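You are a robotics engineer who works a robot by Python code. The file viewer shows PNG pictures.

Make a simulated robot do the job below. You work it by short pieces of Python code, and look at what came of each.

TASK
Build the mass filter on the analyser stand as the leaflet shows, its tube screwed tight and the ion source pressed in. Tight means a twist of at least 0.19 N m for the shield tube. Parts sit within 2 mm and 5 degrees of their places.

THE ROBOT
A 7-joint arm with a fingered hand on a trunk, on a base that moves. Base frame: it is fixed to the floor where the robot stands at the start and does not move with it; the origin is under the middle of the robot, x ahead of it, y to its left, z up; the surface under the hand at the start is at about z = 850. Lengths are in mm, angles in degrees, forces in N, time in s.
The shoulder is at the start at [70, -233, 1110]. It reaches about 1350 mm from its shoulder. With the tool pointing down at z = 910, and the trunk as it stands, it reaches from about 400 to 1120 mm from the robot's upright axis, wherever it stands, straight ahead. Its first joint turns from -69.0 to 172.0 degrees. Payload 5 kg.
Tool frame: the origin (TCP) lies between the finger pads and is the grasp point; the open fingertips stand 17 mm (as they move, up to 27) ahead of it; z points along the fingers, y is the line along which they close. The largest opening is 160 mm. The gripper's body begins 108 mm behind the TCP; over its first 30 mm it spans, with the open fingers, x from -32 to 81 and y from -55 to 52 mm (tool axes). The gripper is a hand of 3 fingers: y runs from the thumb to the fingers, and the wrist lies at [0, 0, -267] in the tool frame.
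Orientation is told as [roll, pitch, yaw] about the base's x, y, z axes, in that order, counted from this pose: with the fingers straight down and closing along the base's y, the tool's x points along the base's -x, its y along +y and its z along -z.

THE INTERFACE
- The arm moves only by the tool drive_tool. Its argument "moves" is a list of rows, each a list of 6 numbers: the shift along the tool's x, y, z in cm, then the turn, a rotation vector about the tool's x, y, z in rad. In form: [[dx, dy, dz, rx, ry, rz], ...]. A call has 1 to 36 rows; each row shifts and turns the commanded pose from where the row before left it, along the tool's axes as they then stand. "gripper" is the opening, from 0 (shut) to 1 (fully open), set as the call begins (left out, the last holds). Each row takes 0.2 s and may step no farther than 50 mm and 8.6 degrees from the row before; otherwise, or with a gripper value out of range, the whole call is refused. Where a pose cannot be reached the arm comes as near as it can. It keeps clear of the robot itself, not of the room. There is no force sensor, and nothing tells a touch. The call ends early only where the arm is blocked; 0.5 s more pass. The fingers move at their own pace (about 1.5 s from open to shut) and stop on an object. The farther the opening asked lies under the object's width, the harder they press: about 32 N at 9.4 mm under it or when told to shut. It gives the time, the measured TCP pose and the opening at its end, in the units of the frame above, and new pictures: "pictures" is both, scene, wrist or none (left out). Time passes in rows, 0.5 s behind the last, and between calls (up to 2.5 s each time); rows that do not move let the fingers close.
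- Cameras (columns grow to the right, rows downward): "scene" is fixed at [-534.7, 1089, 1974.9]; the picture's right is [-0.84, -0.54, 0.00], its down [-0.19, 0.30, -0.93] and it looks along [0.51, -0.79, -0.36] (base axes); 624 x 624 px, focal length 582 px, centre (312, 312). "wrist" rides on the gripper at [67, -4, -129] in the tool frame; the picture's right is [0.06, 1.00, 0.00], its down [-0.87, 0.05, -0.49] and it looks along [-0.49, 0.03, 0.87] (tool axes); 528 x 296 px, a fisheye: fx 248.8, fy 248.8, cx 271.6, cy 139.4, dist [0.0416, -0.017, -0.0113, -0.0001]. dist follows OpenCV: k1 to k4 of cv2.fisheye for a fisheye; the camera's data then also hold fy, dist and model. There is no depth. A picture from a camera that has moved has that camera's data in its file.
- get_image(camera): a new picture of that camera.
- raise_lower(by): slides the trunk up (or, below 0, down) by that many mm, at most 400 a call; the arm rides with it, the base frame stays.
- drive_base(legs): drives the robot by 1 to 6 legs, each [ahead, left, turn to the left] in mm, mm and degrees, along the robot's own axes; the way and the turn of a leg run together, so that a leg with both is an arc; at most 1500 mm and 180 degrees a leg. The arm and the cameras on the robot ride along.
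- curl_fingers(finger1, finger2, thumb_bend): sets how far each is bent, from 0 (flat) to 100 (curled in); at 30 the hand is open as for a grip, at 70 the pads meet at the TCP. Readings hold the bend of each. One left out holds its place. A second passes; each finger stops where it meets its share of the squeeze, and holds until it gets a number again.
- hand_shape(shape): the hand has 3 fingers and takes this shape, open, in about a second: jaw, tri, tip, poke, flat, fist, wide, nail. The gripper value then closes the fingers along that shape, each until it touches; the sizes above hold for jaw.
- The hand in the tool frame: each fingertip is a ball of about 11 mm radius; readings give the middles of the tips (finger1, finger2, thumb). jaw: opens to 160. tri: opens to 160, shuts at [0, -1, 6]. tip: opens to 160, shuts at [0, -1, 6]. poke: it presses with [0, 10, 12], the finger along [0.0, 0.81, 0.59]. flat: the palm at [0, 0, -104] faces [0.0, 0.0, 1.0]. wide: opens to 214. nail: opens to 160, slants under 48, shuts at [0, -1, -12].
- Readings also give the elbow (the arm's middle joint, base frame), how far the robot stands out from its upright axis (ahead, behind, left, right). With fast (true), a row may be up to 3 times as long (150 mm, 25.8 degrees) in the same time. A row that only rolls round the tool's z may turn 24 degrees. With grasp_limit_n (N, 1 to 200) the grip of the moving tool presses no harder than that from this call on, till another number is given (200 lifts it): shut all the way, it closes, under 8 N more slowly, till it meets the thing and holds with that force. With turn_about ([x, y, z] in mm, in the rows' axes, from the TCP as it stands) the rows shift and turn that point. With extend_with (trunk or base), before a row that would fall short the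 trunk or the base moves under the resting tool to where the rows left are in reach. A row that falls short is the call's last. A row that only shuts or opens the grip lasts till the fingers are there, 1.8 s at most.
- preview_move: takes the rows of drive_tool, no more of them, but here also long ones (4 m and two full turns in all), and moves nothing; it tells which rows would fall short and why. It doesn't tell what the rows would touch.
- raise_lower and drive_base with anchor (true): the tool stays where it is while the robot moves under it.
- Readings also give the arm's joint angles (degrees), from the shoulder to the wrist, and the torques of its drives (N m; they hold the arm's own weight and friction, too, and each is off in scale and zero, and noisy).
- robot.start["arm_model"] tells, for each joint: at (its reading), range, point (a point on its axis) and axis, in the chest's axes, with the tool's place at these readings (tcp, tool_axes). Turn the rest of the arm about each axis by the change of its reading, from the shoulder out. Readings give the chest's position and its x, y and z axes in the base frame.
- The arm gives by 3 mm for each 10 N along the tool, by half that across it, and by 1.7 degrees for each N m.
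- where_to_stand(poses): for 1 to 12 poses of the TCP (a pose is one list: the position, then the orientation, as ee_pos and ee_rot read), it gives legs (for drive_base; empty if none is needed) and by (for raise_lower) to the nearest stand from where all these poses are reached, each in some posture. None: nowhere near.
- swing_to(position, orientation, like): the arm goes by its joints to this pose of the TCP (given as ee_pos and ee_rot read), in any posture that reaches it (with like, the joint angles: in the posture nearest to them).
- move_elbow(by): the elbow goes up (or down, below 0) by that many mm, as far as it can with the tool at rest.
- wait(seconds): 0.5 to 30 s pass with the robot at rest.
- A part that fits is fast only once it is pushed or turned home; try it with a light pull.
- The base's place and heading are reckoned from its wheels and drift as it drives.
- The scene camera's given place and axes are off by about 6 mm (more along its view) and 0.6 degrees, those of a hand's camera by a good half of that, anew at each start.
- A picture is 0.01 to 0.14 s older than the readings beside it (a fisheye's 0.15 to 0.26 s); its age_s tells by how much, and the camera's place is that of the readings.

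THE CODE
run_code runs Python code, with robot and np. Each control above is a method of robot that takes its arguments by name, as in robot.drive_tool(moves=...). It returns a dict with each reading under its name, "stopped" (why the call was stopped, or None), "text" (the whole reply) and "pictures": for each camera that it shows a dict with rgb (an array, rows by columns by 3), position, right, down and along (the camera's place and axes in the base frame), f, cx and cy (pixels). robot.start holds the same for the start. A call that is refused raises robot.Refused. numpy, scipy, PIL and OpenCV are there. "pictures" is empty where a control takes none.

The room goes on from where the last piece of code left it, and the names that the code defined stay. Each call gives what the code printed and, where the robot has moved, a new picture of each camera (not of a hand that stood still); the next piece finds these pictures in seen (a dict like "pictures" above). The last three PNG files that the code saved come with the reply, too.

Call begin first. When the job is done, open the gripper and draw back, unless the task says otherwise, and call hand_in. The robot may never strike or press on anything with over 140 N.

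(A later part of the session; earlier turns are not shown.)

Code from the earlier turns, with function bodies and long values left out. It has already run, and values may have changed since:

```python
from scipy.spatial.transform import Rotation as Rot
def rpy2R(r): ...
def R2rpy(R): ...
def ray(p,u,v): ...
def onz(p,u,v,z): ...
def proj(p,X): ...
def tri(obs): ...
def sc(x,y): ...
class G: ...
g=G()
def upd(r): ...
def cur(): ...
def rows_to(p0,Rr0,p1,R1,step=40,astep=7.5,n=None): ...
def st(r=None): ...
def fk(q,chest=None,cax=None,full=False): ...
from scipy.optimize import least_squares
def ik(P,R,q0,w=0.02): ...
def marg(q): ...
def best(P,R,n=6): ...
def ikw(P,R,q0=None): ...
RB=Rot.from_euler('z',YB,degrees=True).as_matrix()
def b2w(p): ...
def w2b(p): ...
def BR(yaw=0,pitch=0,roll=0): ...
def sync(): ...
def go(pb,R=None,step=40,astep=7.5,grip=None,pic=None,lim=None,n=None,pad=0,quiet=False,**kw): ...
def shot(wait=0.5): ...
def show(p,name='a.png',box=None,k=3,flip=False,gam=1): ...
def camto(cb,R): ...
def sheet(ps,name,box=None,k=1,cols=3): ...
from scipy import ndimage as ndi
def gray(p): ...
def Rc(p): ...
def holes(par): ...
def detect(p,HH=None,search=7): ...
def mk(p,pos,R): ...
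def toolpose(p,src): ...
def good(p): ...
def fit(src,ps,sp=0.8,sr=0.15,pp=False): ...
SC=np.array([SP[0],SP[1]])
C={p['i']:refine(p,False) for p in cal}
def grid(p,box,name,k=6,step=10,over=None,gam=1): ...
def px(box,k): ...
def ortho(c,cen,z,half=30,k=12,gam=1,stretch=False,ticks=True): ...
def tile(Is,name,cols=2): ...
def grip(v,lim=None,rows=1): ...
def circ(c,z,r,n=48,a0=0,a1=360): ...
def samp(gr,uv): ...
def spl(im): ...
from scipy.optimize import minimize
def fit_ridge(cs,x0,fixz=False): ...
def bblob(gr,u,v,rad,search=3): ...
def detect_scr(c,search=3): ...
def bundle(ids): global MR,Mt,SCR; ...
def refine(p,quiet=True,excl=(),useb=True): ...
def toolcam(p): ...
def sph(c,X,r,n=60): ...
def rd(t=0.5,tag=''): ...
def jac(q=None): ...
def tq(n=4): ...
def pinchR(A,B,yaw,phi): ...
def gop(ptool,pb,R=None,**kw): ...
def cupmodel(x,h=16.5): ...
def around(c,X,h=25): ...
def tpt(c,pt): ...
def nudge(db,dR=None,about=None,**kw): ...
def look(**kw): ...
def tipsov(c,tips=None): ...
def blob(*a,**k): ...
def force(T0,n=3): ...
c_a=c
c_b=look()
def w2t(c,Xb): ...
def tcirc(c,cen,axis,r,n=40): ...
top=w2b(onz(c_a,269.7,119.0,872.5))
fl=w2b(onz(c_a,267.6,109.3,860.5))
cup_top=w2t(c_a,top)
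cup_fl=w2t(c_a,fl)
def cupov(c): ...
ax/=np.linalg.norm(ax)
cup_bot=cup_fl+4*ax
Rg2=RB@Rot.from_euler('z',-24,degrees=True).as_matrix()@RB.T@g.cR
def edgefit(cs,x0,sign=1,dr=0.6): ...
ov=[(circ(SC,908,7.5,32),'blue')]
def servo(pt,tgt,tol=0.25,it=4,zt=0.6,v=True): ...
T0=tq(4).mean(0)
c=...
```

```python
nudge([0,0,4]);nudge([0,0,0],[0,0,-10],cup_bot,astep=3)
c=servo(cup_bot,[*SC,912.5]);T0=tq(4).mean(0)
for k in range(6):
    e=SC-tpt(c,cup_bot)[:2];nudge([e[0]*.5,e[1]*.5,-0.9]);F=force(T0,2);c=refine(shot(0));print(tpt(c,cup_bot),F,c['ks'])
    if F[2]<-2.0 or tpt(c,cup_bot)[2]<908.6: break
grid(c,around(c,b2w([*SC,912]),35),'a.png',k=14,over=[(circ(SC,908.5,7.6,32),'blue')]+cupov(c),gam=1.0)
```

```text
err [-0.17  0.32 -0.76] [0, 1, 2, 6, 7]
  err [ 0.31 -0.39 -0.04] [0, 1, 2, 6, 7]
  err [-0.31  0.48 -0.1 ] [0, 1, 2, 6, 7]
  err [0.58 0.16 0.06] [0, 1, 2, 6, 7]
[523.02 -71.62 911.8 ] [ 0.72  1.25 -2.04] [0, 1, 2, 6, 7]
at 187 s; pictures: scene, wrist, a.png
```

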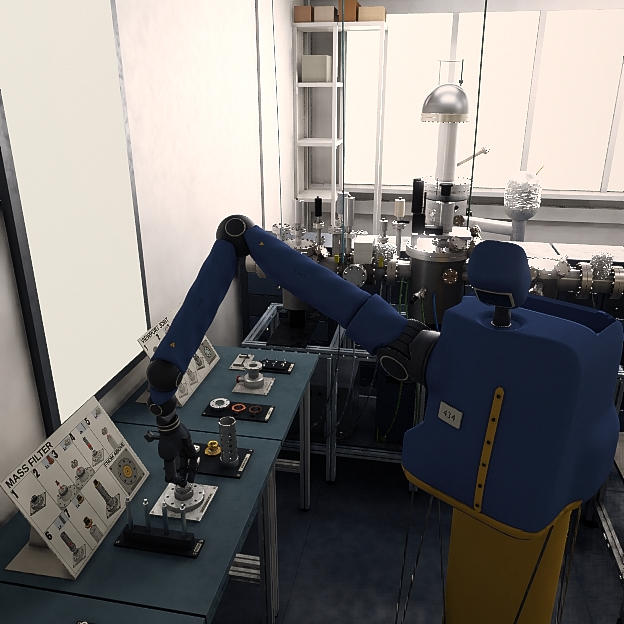

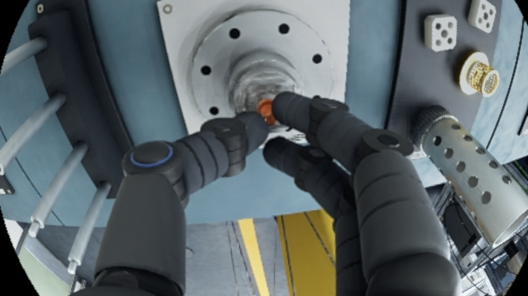

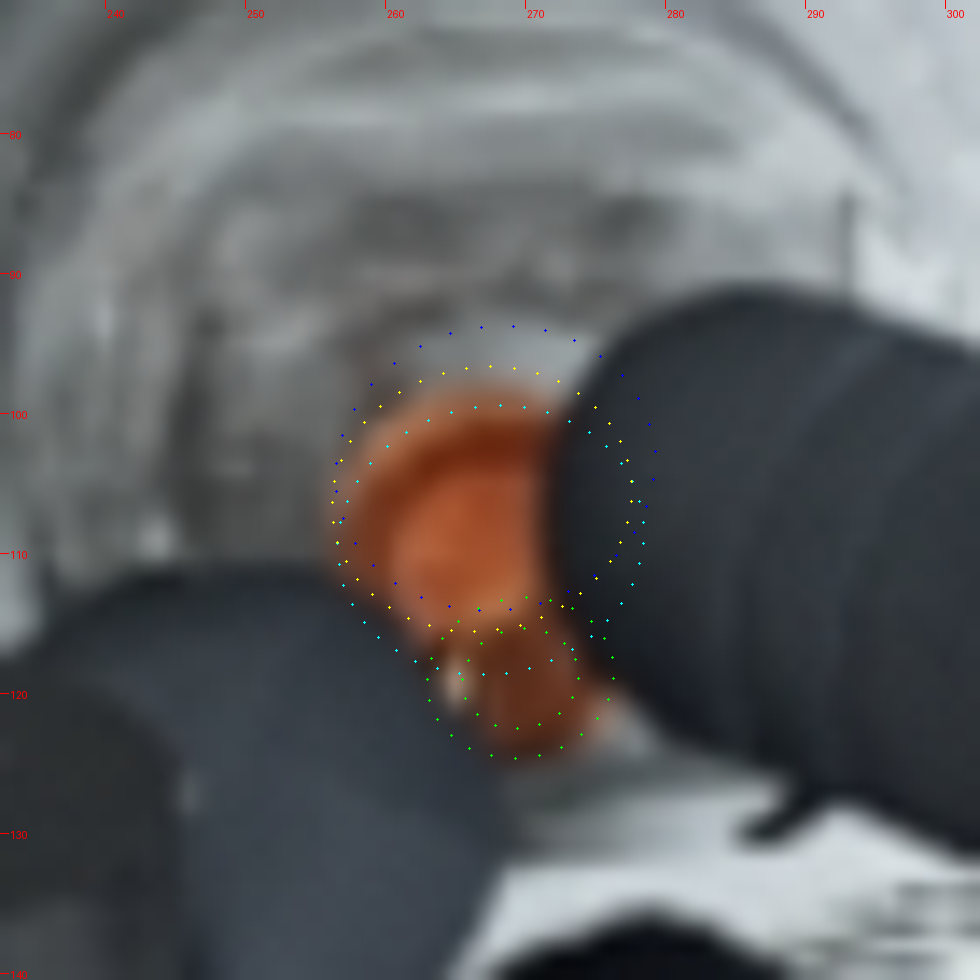

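```python
nudge([0,0,4]);nudge([0,0,0],[0,0,17],cup_bot,astep=3)
c=servo(cup_bot,[*SC,913.2],it=3,tol=0.4);T0=tq(4).mean(0)
for k in range(6):
    e=SC-tpt(c,cup_bot)[:2];nudge([e[0]*.4,e[1]*.4,-0.9]);F=force(T0,2);c=refine(shot(0));print(tpt(c,cup_bot),F,c['ks'])
    if F[2]<-2.0 or tpt(c,cup_bot)[2]<908.6: break
grid(c,around(c,b2w([*SC,912]),35),'a.png',k=14,over=[(circ(SC,908.5,7.6,32),'blue')]+cupov(c),gam=1.0)
```

```text
err [-0.58 -0.26 -2.11] [0, 1, 2, 6, 7]
  err [ 0.36 -0.14  0.14] [0, 1, 2, 6, 7]
[522.17 -72.56 911.97] [-0.15 -0.01 -0.86] [0, 1, 2, 6, 7]
[522.59 -72.38 911.73] [ 0.97  0.24 -2.62] [0, 1, 2, 6, 7]
at 195 s; pictures: scene, wrist, a.png
```

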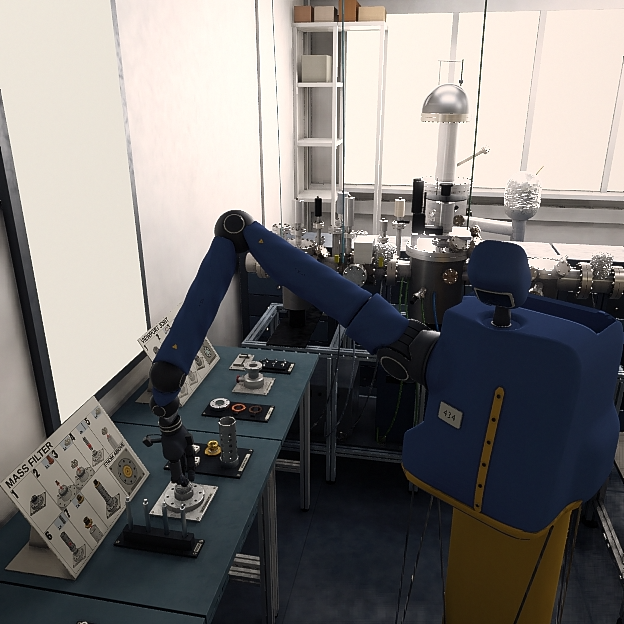

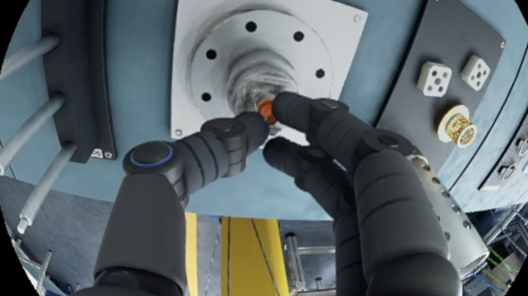

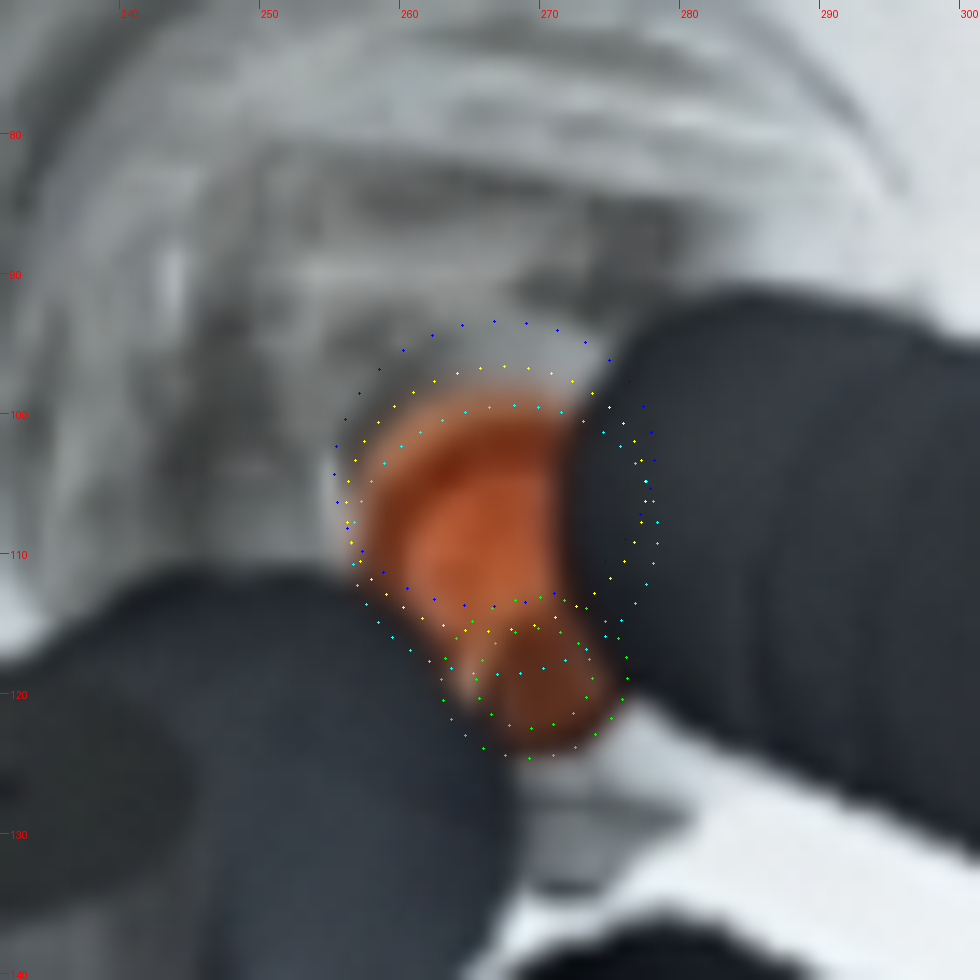

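```python
nudge([0,0,3]);nudge([0,0,0],[0,0,-9],cup_bot,astep=3)
c=servo(cup_bot,[*SC,913.0],it=3,tol=0.4);T0=tq(4).mean(0)
for k in range(4):
    e=SC-tpt(c,cup_bot)[:2];nudge([e[0]*.4,e[1]*.4,-0.8]);F=force(T0,2);c=refine(shot(0));print(tpt(c,cup_bot),F,c['ks'])
    if np.linalg.norm(F)>1.8 or tpt(c,cup_bot)[2]<910.8: break
grid(c,around(c,b2w([*SC,912]),35),'a.png',k=14,over=[(circ(SC,908.5,7.6,32),'blue')]+cupov(c),gam=1.0)
```

```text
err [-0.22 -0.   -1.05] [0, 1, 2, 6, 7]
  err [ 0.27  0.01 -0.21] [0, 1, 2, 6, 7]
[523.04 -72.57 912.37] [ 0.83  0.12 -1.12] [0, 1, 2, 6, 7]
[522.57 -72.7  911.68] [ 0.17 -0.24 -0.24] [0, 1, 2, 6, 7]
[523.13 -72.69 911.01] [-0.39  0.12 -0.37] [0, 1, 2, 6, 7]
[523.02 -71.56 910.84] [-2.24  0.01 -2.67] [0, 1, 2, 6, 7]
at 206 s; pictures: scene, wrist, a.png
```

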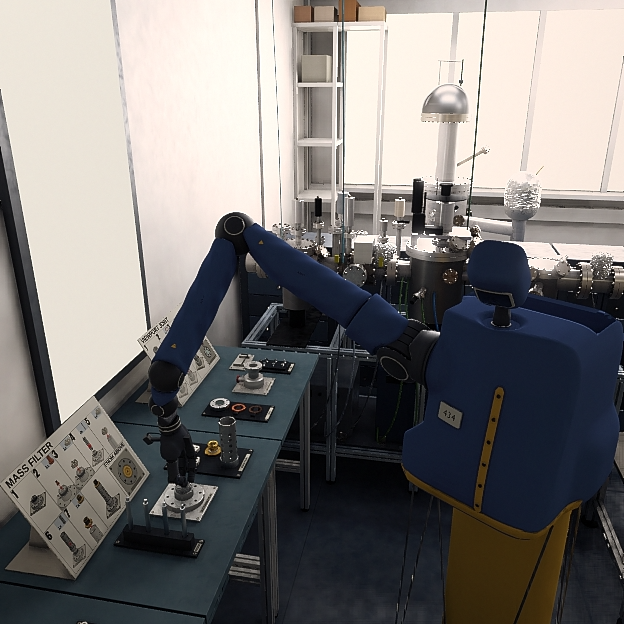

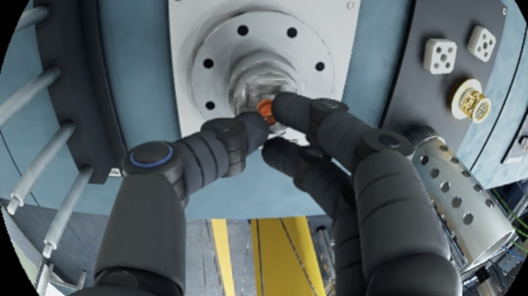

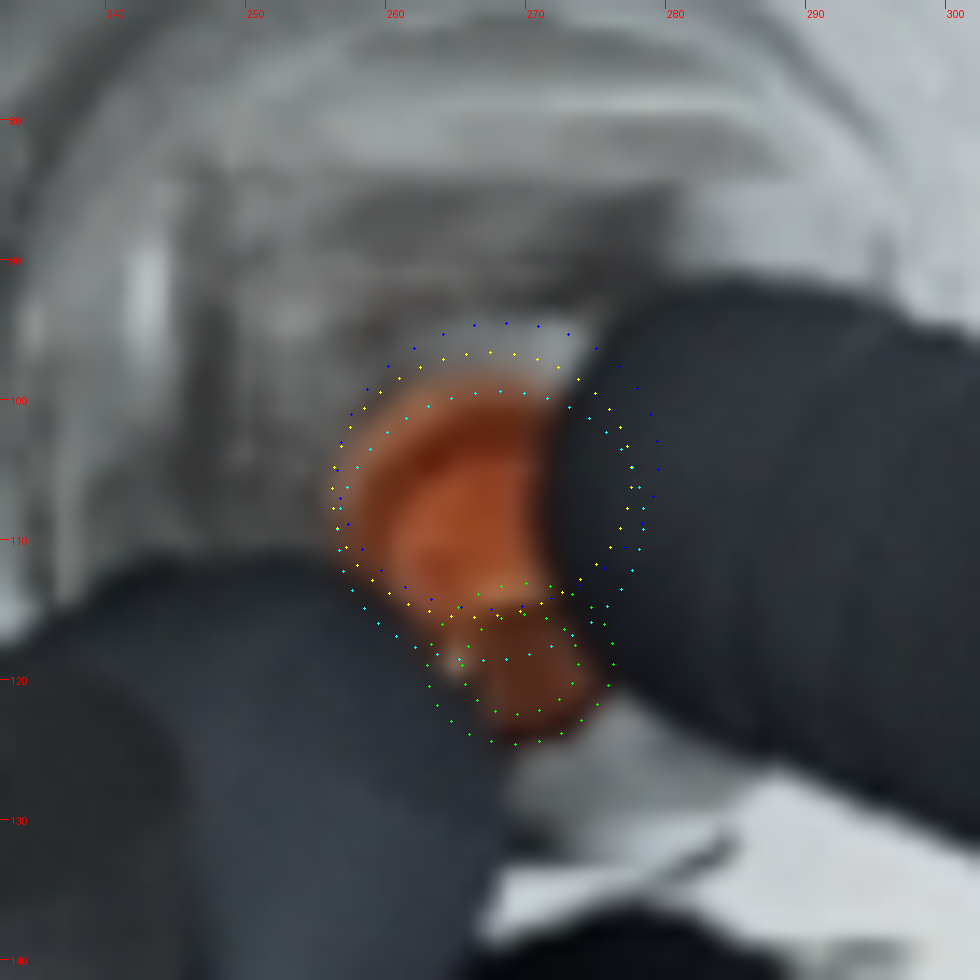

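```python
nudge([0,0,1.9])
c=servo(cup_bot,[*SC,912.3],it=4,tol=0.3,zt=0.4)
print(tpt(c,cup_bot))
grid(c,around(c,b2w([*SC,912]),35),'b.png',k=10,over=[(circ(SC,908.5,7.6,32),'blue')]+cupov(c),gam=1.0)
if np.hypot(*(tpt(c,cup_bot)[:2]-SC))<0.45:
    grip(0,lim=2);grip(7/160);rd(1)
    c=look(quiet=False)
    grid(c,around(c,b2w([*SC,912]),35),'a.png',k=14,over=[(circ(SC,908.5,7.6,32),'blue')]+cupmodel([*SC,921])[:2])
```

```text
err [ 0.34 -0.79  0.19] [0, 1, 2, 6, 7]
  err [-0.42  0.21 -0.02] [0, 1, 2, 6, 7]
  err [ 0.11  0.33 -0.39] [0, 1, 2, 6, 7]
  err [-0.17 -0.66  0.43] [0, 1, 2, 6, 7]
[522.94 -71.93 911.87]
at 211 s; pictures: scene, wrist, b.png
```

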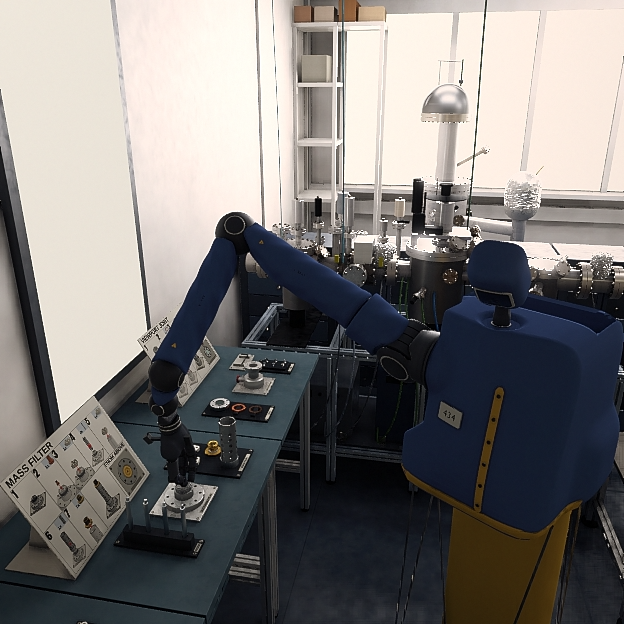

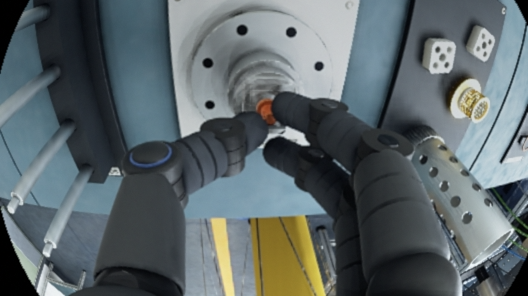

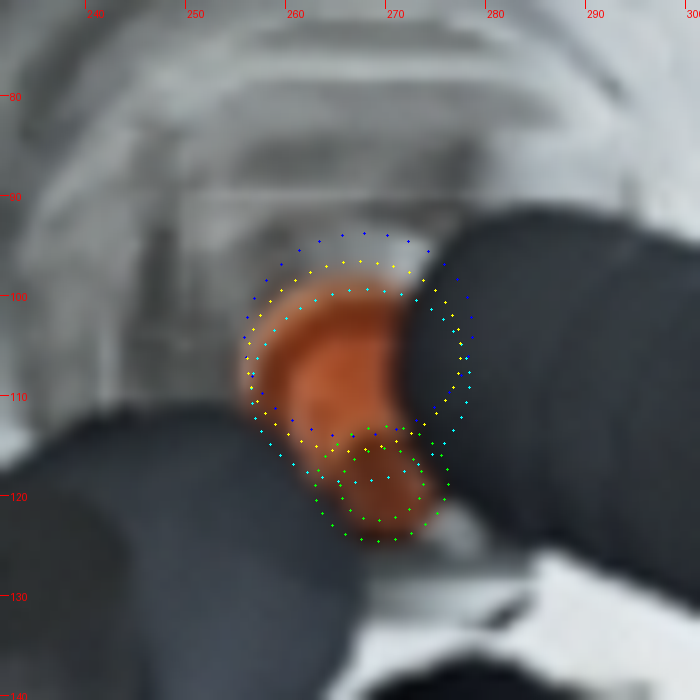

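```python
def servo(pt,tgt,tol=0.25,it=8,zt=0.6,v=True,gain=0.7):
    for i in range(it):
        c=look();e=np.array(tgt,float)-tpt(c,pt)
        if v: print('  err',e,c['ks'])
        c['ok']=np.hypot(*e[:2])<tol and abs(e[2])<zt
        if c['ok'] or i==it-1: break
        nudge(e*(1 if np.linalg.norm(e)>1.2 else gain),step=5)
    return c
for v_ in (cup_top,cup_fl,cup_bot): v_[1]-=0.35
c=servo(cup_bot,[*SC,912.2],it=10,tol=0.28,zt=0.5)
grid(c,around(c,b2w([*SC,912]),35),'b.png',k=10,over=[(circ(SC,908.5,7.6,32),'blue')]+cupov(c),gam=1.0)
if c['ok']:
    r=upd(robot.drive_tool(moves=[[0]*6],gripper=7/160));rd(1)
    c=look(quiet=False)
    grid(c,around(c,b2w([*SC,912]),35),'a.png',k=14,over=[(circ(SC,908.5,7.6,32),'blue')]+cupmodel([*SC,921])[:2])
```

```text
err [0.13 0.02 0.31] [0, 1, 2, 6, 7]
 w 5.9 tips [[14.8, 13.6, 6.8], [-15.2, 12.4, 6.7], [-0.2, -15.3, 4.6]] bend [68.0, 69.0, 69.0]
shot 84 holes [0, 1, 2, 6, 7] scr [1] rms 0.35 tool [513.85 -72.07 933.71] vs cmd [-1.64  0.68  0.59] rot vs cmd [ 0.01  0.02 -0.05]
at 214 s; pictures: scene, wrist, b.png, a.png
```

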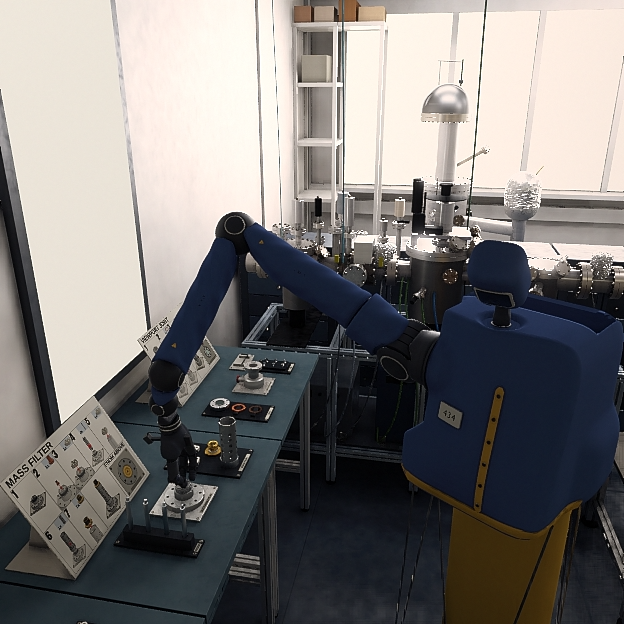

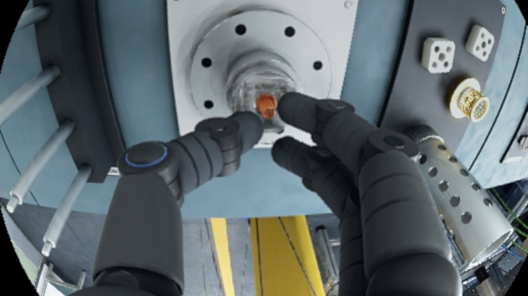

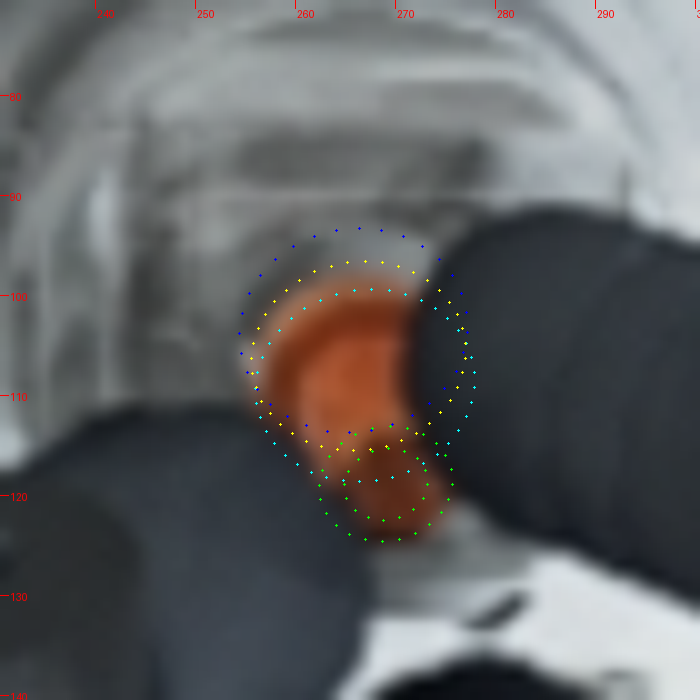

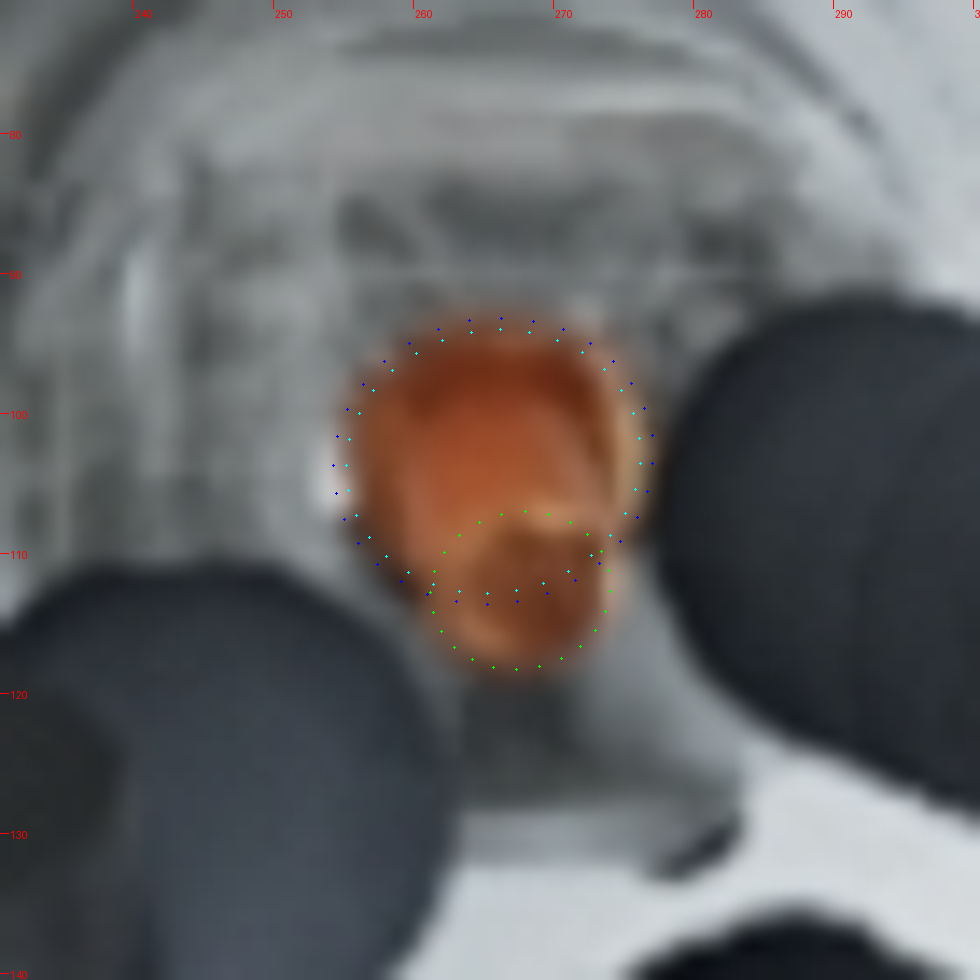

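```python
nudge([0,0,30],step=8);grip(60/160,lim=200)
go([523,-73,965],BR(135,-8));c1=look(quiet=False)
go([523,-73,965],BR(90,0,12));c2=look(quiet=False)
tile([grid(c,around(c,b2w([*SC,912]),30),None,k=12,over=[(circ(SC,908.5,7.6,32),'blue')]+cupmodel([*SC,920.6])[:2]) for c in (c1,c2)],'a.png',2)
```

```text
grip 0.375 w 58.7 tips [[15.1, 40.5, 6.8], [-14.6, 39.9, 7.1], [0.4, -42.0, 4.7]] bend [55.0, 55.0, 55.0] None
t 217.5 at [523.24 -71.58 965.2 ] err [0.24 1.42 0.2 ] rot [-0.14  0.14 -0.17] w 59.0 marg 31.0
shot 85 holes [0, 1, 2, 4, 5, 6, 7] scr [2, 4, 6, 7] rms 0.248 tool [521.31 -72.18 965.77] vs cmd [-1.69  0.82  0.77] rot vs cmd [-0.2   0.16 -0.09]
t 219.9 at [523.55 -71.6  965.5 ] err [0.55 1.4  0.5 ] rot [-0.1  0.  -0.2] w 59.0 marg 23.0
shot 86 holes [0, 1, 2, 3, 4, 5, 6, 7] scr [6, 7] rms 0.256 tool [521.92 -71.89 966.08] vs cmd [-1.08  1.11  1.08] rot vs cmd [ 0.11 -0.01 -0.11]
at 220 s; pictures: scene, wrist, a.png
```

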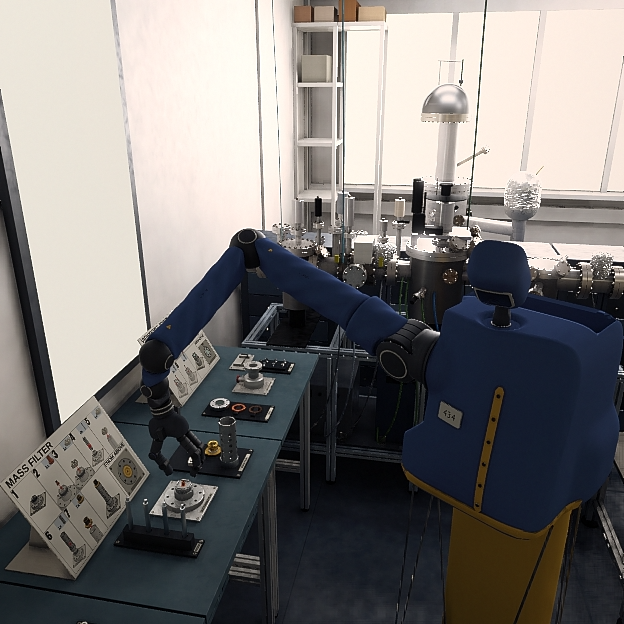

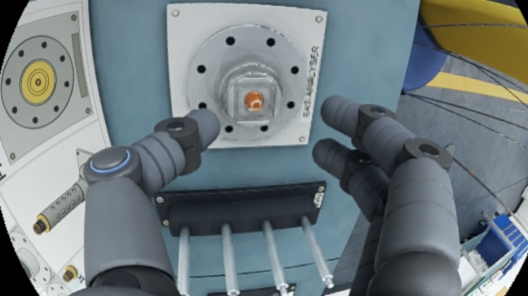

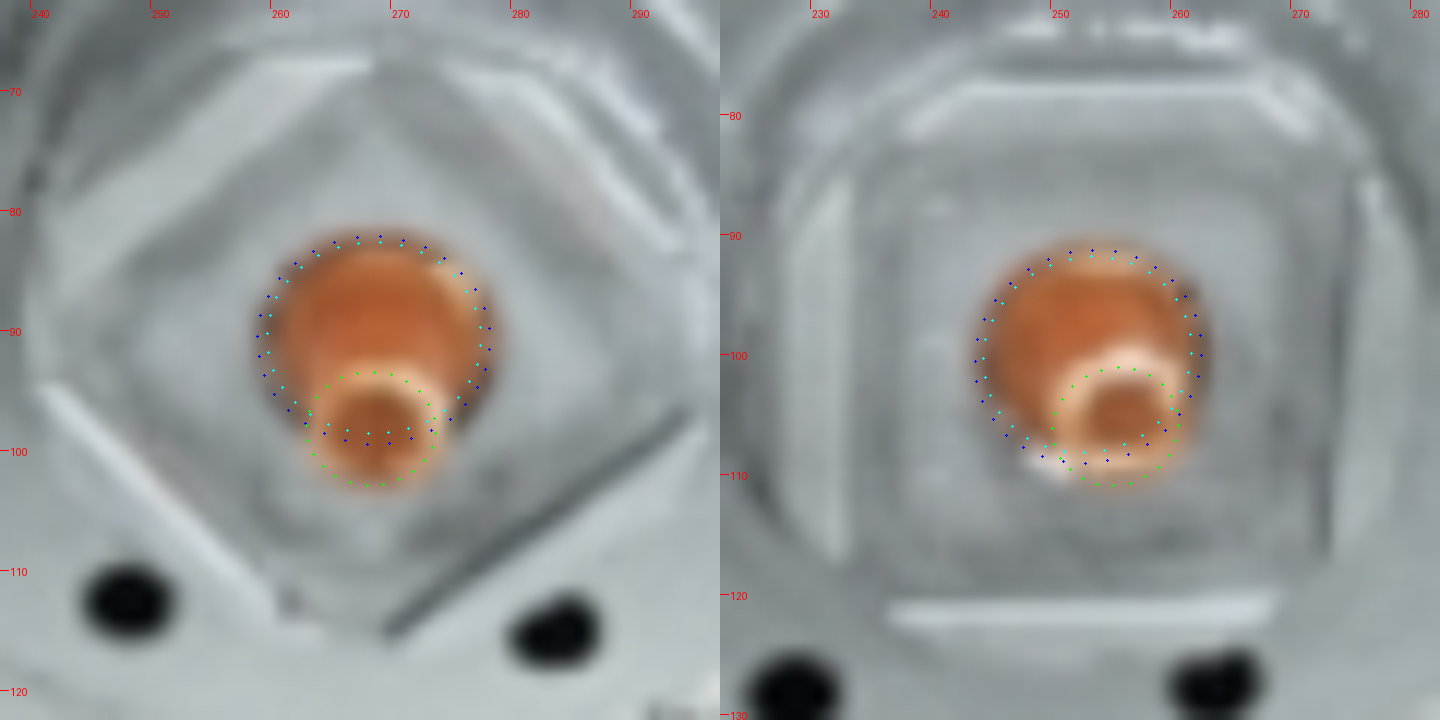

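```python
go([560,-180,1000],BR(130));go([585,-307.6,960],BR(168.2))
r=upd(robot.hand_shape(shape='nail'));grip(44/160);rd(1.5)
go([586.5,-307.6,895]);c=look(quiet=False)
def sq(cen,z,yaw,h=16.0,ch=3.6,n=10):
    V=np.array([(h,h-ch),(h-ch,h),(-h+ch,h),(-h,h-ch),(-h,-h+ch),(-h+ch,-h),(h-ch,-h),(h,-h+ch)]);pts=[]
    for i in range(8):
        m=n if i%2 else 3
        for a in np.linspace(0,1,m,endpoint=False): pts.append(V[i]*(1-a)+V[(i+1)%8]*a)
    Rz=Rot.from_euler('z',yaw,degrees=True).as_matrix()
    return (np.c_[np.array(pts),np.zeros(len(pts))]@Rz.T+[cen[0],cen[1],z])@RB.T
def hpos(cen,yaw,d=8.0):
    Rz=Rot.from_euler('z',yaw,degrees=True).as_matrix()[:2,:2]
    return np.array([(d,d),(-d,d),(-d,-d),(d,-d)])@Rz.T+np.array(cen[:2])
def spmodel(x,bot=True):
    o=[(sq(x,x[2],x[3]),'lime'),(circ(x,x[2],4.5,20),'lime')]+[(circ(h,x[2],3.3,16),'lime') for h in hpos(x,x[3])]
    return o+([(sq(x,x[2]-12,x[3]),'yellow')] if bot else [])
SB=np.array([584.8,-307.6,868.3,-11.8]);SA=np.array([559.5,-244.8,868.3,8.7])
grid(c,around(c,b2w(SB[:3]),60),'a.png',k=9,over=spmodel(SB)+tipsov(c))
```

```text
t 222.0 at [ 559.68 -180.63 1002.  ] err [-0.32 -0.63  2.  ] rot [-0.08 -0.06 -0.3 ] w 59.0 marg 25.0
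t 223.7 at [ 584.95 -307.78  960.9 ] err [-0.05 -0.18  0.9 ] rot [ 0.04  0.2  -0.1 ] w 59.0 marg 22.0
grip 0.275 w 39.1 tips [[16.1, 29.2, -11.7], [-14.2, 28.5, -13.4], [0.8, -32.1, -12.9]] bend [66.0, 66.0, 51.0] None
 w 41.7 tips [[14.5, 31.8, -12.6], [-14.9, 32.0, -11.2], [0.1, -34.3, -12.9]] bend [63.0, 63.0, 50.0]
t 230.2 at [ 585.38 -308.28  896.9 ] err [-1.12 -0.68  1.9 ] rot [ 0.16  0.27 -0.3 ] w 42.2 marg 28.0
shot 87 holes [0, 7] scr [0, 1] rms 0.103 tool [ 583.4  -308.17  895.29] vs cmd [-3.1  -0.57  0.29] rot vs cmd [ 0.12  0.22 -0.3 ]
at 231 s; pictures: scene, wrist, a.png
```

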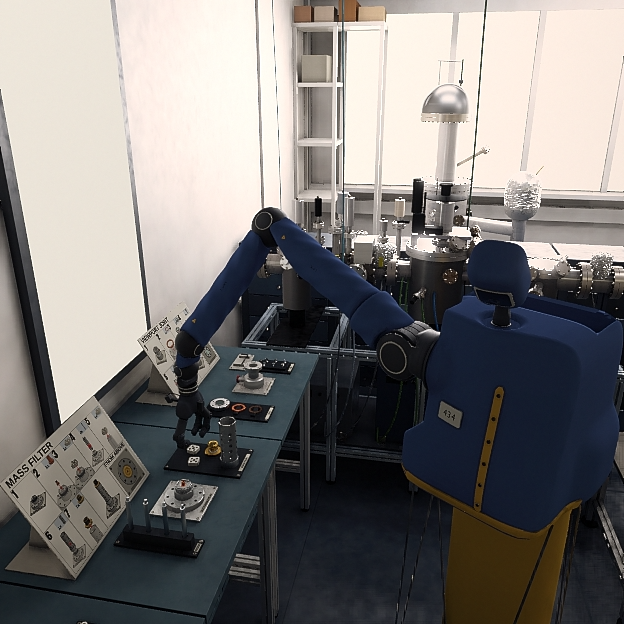

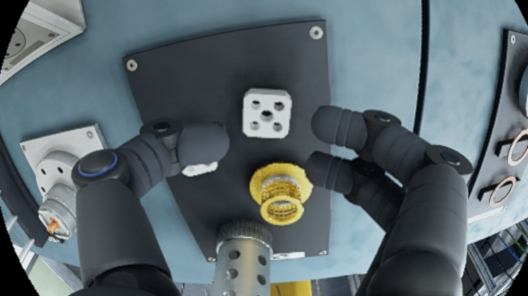

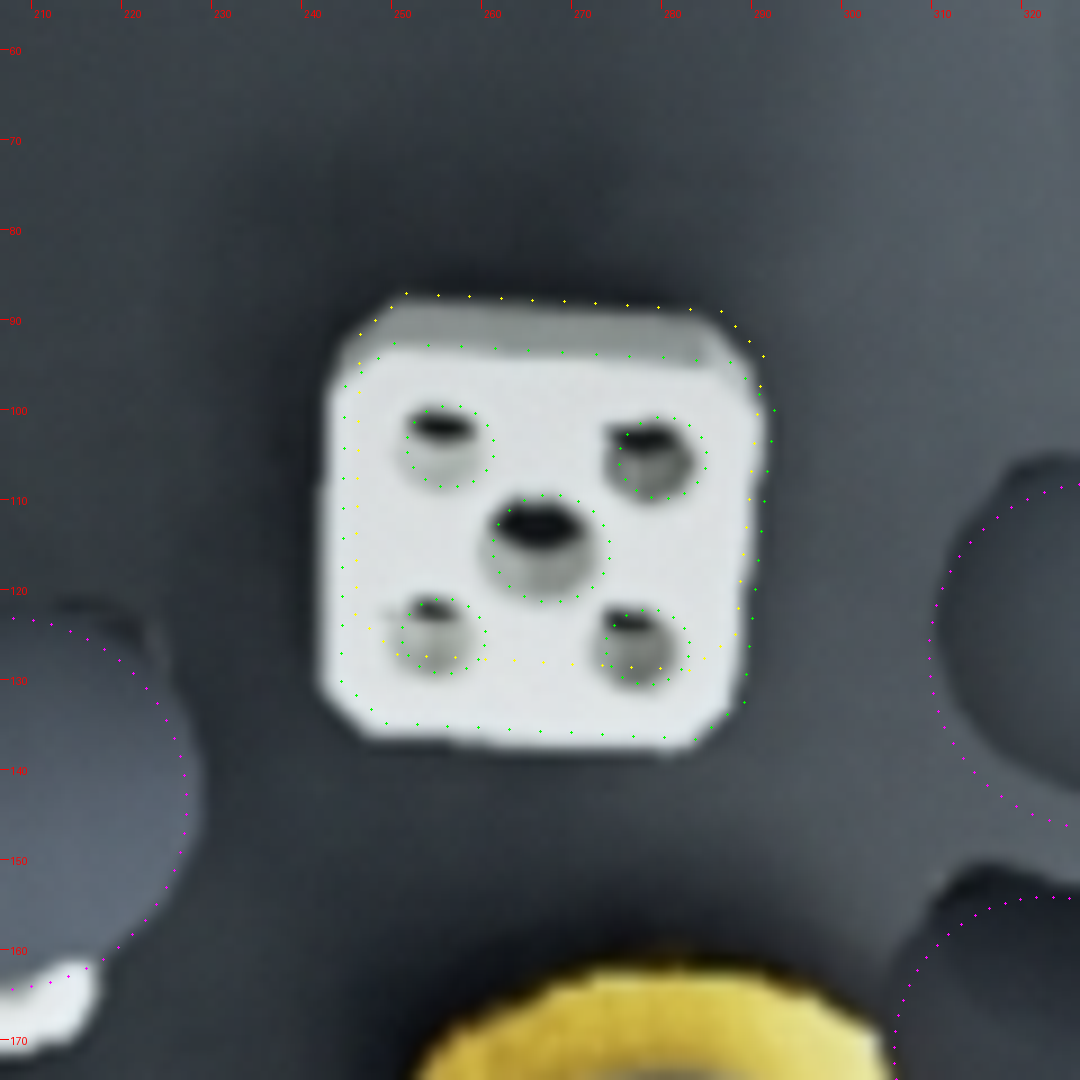

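```python
def sp_edges(h=16.3,ch=3.9,rh=3.3,rc=4.5,d=8.0):
    P=[];N=[];K=[]
    V=np.array([(h,h-ch),(h-ch,h),(-h+ch,h),(-h,h-ch),(-h,-h+ch),(-h+ch,-h),(h-ch,-h),(h,-h+ch)])
    for i in range(8):
        a,b=V[i],V[(i+1)%8];e=(b-a)/np.linalg.norm(b-a);nrm=np.array([e[1],-e[0]])
        for t in np.linspace(.12,.88,16 if i%2 else 3): P.append(a+(b-a)*t);N.append(nrm);K.append(0)
    for cx,cy,r,k in [(d,d,rh,1),(-d,d,rh,1),(-d,-d,rh,1),(d,-d,rh,1),(0,0,rc,2)]:
        for t in np.linspace(0,2*np.pi,16,endpoint=False): u=np.array([np.cos(t),np.sin(t)]);P.append([cx,cy]+r*u);N.append(-u);K.append(k)
    return np.array(P),np.array(N),np.array(K)
EP,EN,EK=sp_edges()
def spR(x): return RB@Rot.from_euler('xyz',[x[4],x[5],0],degrees=True).as_matrix()@Rot.from_euler('z',x[3],degrees=True).as_matrix()
def spX(x,P2,dz=0): return np.c_[P2,np.full(len(P2),float(dz))]@spR(x).T+b2w(x[:3])
def sp_fit(cs,x0,sig=(3,3,0.3,5,0.3,0.3),kinds=(0,1,2),rng_=1.6,v=True,d=None):
    x0=np.r_[x0,0,0][:6].astype(float);x=x0.copy();Gs=[spl(gray(c)) for c in cs];offs=np.zeros(3)
    for it,R_ in enumerate((rng_,1.0,0.8)):
        obs=[]
        ss=np.linspace(-R_,R_,21)
        for c,G_ in zip(cs,Gs):
            pr=np.array([samp(G_,proj(c,spX(x,EP+EN*(offs[EK][:,None]+s_)))) for s_ in np.r_[ss[0]-.25,ss,ss[-1]+.25]]).T
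            gr=-(pr[:,2:]-pr[:,:-2]);gr=ndi.gaussian_filter1d(gr,1.0,axis=1);j=gr.argmax(1)
            con=pr[:,:6].mean(1)-pr[:,-6:].mean(1);ok=(j>0)&(j<20)&(con>14)&np.isin(EK,kinds)&(pr[:,:6].mean(1)>0.72*np.percentile(pr[:,0],80))
            jj=np.clip(j,1,19);ar=np.arange(len(j));a,b,cc=gr[ar,jj-1],gr[ar,jj],gr[ar,jj+1]
            sub=np.clip(0.5*(a-cc)/np.minimum(a-2*b+cc,-1e-6),-.5,.5);sv=ss[jj]+sub*(ss[1]-ss[0])+offs[EK]
            uv=proj(c,spX(x,EP+EN*sv[:,None]));t=proj(c,spX(x,EP+EN*sv[:,None]+0.1*EN[:,::-1]*[1,-1]))-uv;t/=np.linalg.norm(t,axis=1)[:,None]
            obs.append((ok,uv,t[:,::-1]*[1,-1]))
        def f(y):
            r=[(((proj(c,spX(y[:6],EP+EN*y[6:][EK][:,None]))-uv)*nn).sum(1)/0.45)[ok] for c,(ok,uv,nn) in zip(cs,obs)]
            return np.concatenate(r+[(y[:6]-x0)/np.array(sig),y[6:]/0.15])
        o=least_squares(f,np.r_[x,offs],loss='soft_l1');x=o.x[:6];offs=o.x[6:]
    if v: print('spacer',x,'offs',offs,'n',[int(ob[0].sum()) for ob in obs],'sd',np.sqrt(np.diag(np.linalg.inv(o.jac.T@o.jac)))[:6])
    return x
def spov(x): return [(spX(x,EP),'lime'),(spX(x,EP[EK==0],-12),'yellow')]
xB=sp_fit([C[87],C[29],C[28],C[13],C[15],C[17]],SB,sig=(3,3,2,5,.01,.01))
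xA=sp_fit([C[29],C[28],C[13],C[15],C[16],C[18]],SA,sig=(3,3,2,5,.01,.01))
x=sp_fit([c],xB)
grid(c,around(c,b2w(SB[:3]),40),'a.png',k=12,over=spov(x))
```

```text
spacer [ 584.33 -306.45  868.05  -12.27   -0.     -0.  ] offs [0.09 0.05 0.05] n [69, 38, 4, 0, 0, 0] sd [0.14 0.05 0.31 0.33 0.01 0.01]
spacer [ 559.34 -244.65  868.37    9.27   -0.     -0.  ] offs [0.19 0.03 0.05] n [15, 3, 0, 0, 2, 0] sd [0.22 0.16 0.49 0.87 0.01 0.01]
spacer [ 584.27 -306.45  868.02  -12.22   -0.     -0.02] offs [ 0.03  0.01 -0.03] n [71] sd [0.14 0.07 0.29 0.38 0.29 0.28]
at 231 s; pictures: a.png
```

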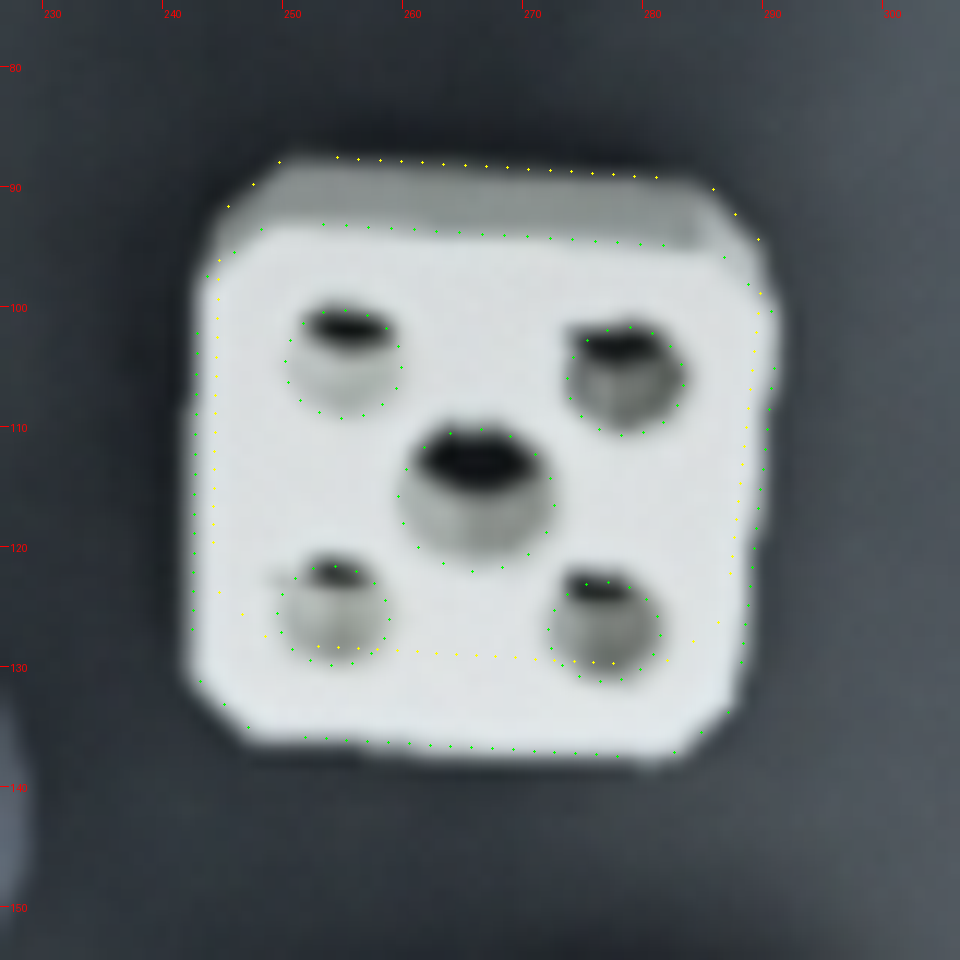

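```python
def sp_fit(cs,x0,sig=(3,3,0.3,5,0.3,0.3),kinds=(0,1,2),rng_=2.6,v=True):
    x0=np.r_[x0,0,0][:6].astype(float);x=x0.copy();Gs=[spl(gray(c)) for c in cs];offs=np.zeros(3)
    for it,R_ in enumerate((rng_,2.0,1.7)):
        obs=[]
        for c,G_ in zip(cs,Gs):
            mm=np.linalg.norm(b2w(x[:3])-c['position'])/249;ss=np.linspace(-R_,R_,23)*mm
            pr=np.array([samp(G_,proj(c,spX(x,EP+EN*(offs[EK][:,None]+s_)))) for s_ in ss]).T;ss=ss[1:-1]
            gr=-(pr[:,2:]-pr[:,:-2]);gr=ndi.gaussian_filter1d(gr,1.0,axis=1);j=gr.argmax(1)
            con=pr[:,:3].mean(1)-pr[:,-3:].mean(1);ok=(j>0)&(j<20)&(con>10)&np.isin(EK,kinds)&(pr[:,:3].mean(1)>0.78*np.percentile(pr[:,0],80))
            jj=np.clip(j,1,19);ar=np.arange(len(j));a,b,cc=gr[ar,jj-1],gr[ar,jj],gr[ar,jj+1]
            sub=np.clip(0.5*(a-cc)/np.minimum(a-2*b+cc,-1e-6),-.5,.5);sv=ss[jj]+sub*(ss[1]-ss[0])+offs[EK]
            uv=proj(c,spX(x,EP+EN*sv[:,None]));t=proj(c,spX(x,EP+EN*sv[:,None]+0.1*EN[:,::-1]*[1,-1]))-uv;t/=np.linalg.norm(t,axis=1)[:,None]
            obs.append((ok,uv,t[:,::-1]*[1,-1]))
        def f(y):
            r=[(((proj(c,spX(y[:6],EP+EN*y[6:][EK][:,None]))-uv)*nn).sum(1)/0.45)[ok] for c,(ok,uv,nn) in zip(cs,obs)]
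            return np.concatenate(r+[(y[:6]-x0)/np.array(sig),y[6:]/0.15])
        o=least_squares(f,np.r_[x,offs],loss='soft_l1');x=o.x[:6];offs=o.x[6:]
    if v: print('spacer',x,'offs',offs,'n',[int(ob[0].sum()) for ob in obs],'sd',np.sqrt(np.diag(np.linalg.inv(o.jac.T@o.jac)))[:6])
    return x
xB=sp_fit([C[87],C[29],C[28],C[13],C[15],C[17]],xB,sig=(3,3,2,5,.01,.01))
xA=sp_fit([C[29],C[28],C[13],C[15],C[16],C[18]],xA,sig=(3,3,2,5,.01,.01))
NP=np.array([0,-0.5,0.])
go(w2b(g.cp),BR(180+xB[3]+0.3),quiet=True)
c=servo(NP,[xB[0],xB[1],875],tol=0.5,zt=1,it=3)
c=servo(NP,[xB[0],xB[1],863],tol=0.4,zt=1,it=3);T0=tq(3).mean(0)
for k in range(9):
    nudge([0,0,-1]);F=force(T0,2);c=refine(shot(0));print(tpt(c,NP),F,c['ks'])
    if F[2]<-2.2: break
x=sp_fit([c],xB)
grid(c,around(c,b2w(SB[:3]),70),'a.png',k=8,over=spov(x)+tipsov(c),gam=0.7)
```

```text
spacer [ 584.4  -306.37  868.12  -12.24   -0.     -0.  ] offs [0.23 0.18 0.31] n [151, 156, 147, 146, 154, 14] sd [0.04 0.03 0.06 0.19 0.01 0.01]
spacer [ 559.09 -244.55  868.02    9.41    0.     -0.  ] offs [0.48 0.39 0.41] n [154, 147, 156, 153, 115, 145] sd [0.04 0.04 0.05 0.22 0.01 0.01]
  err [  0.91   1.32 -20.32] [0, 7]
  err [ 0.25 -0.63 -0.12] [0, 7]
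  err [ 0.3  -0.63 -0.09] [0, 7]
  err [  0.28  -0.65 -12.09] [0, 7]
  err [-0.88  0.34  0.2 ] [0, 7]
  err [-0.35  0.59 -0.13] [0, 7]
[ 584.08 -307.19  862.05] [-0.18 -0.34  0.58] [0, 6, 7]
[ 583.71 -306.65  860.39] [-0.68 -0.03  0.53] [0, 6, 7]
[ 583.74 -306.73  859.75] [-0.07 -0.08 -0.  ] [0, 6, 7]
[ 584.2  -306.75  859.01] [-1.2  -0.05  1.26] [0, 6, 7]
[ 584.19 -306.87  857.85] [-0.09  0.26  0.42] [0, 6, 7]
[ 583.56 -307.09  856.96] [-0.73  0.07  0.58] [0, 6, 7]
[ 583.85 -307.08  856.53] [ 0.14 -0.1  -1.33] [0, 6, 7]
[ 583.96 -307.16  856.59] [ 0.2  -0.17 -3.39] [0, 6, 7]
spacer [ 584.22 -306.41  867.99  -12.08    0.09   -0.02] offs [ 0.09 -0.05  0.05] n [155] sd [0.18 0.05 0.3  0.29 0.29 0.26]
at 251 s; pictures: scene, wrist, a.png
```

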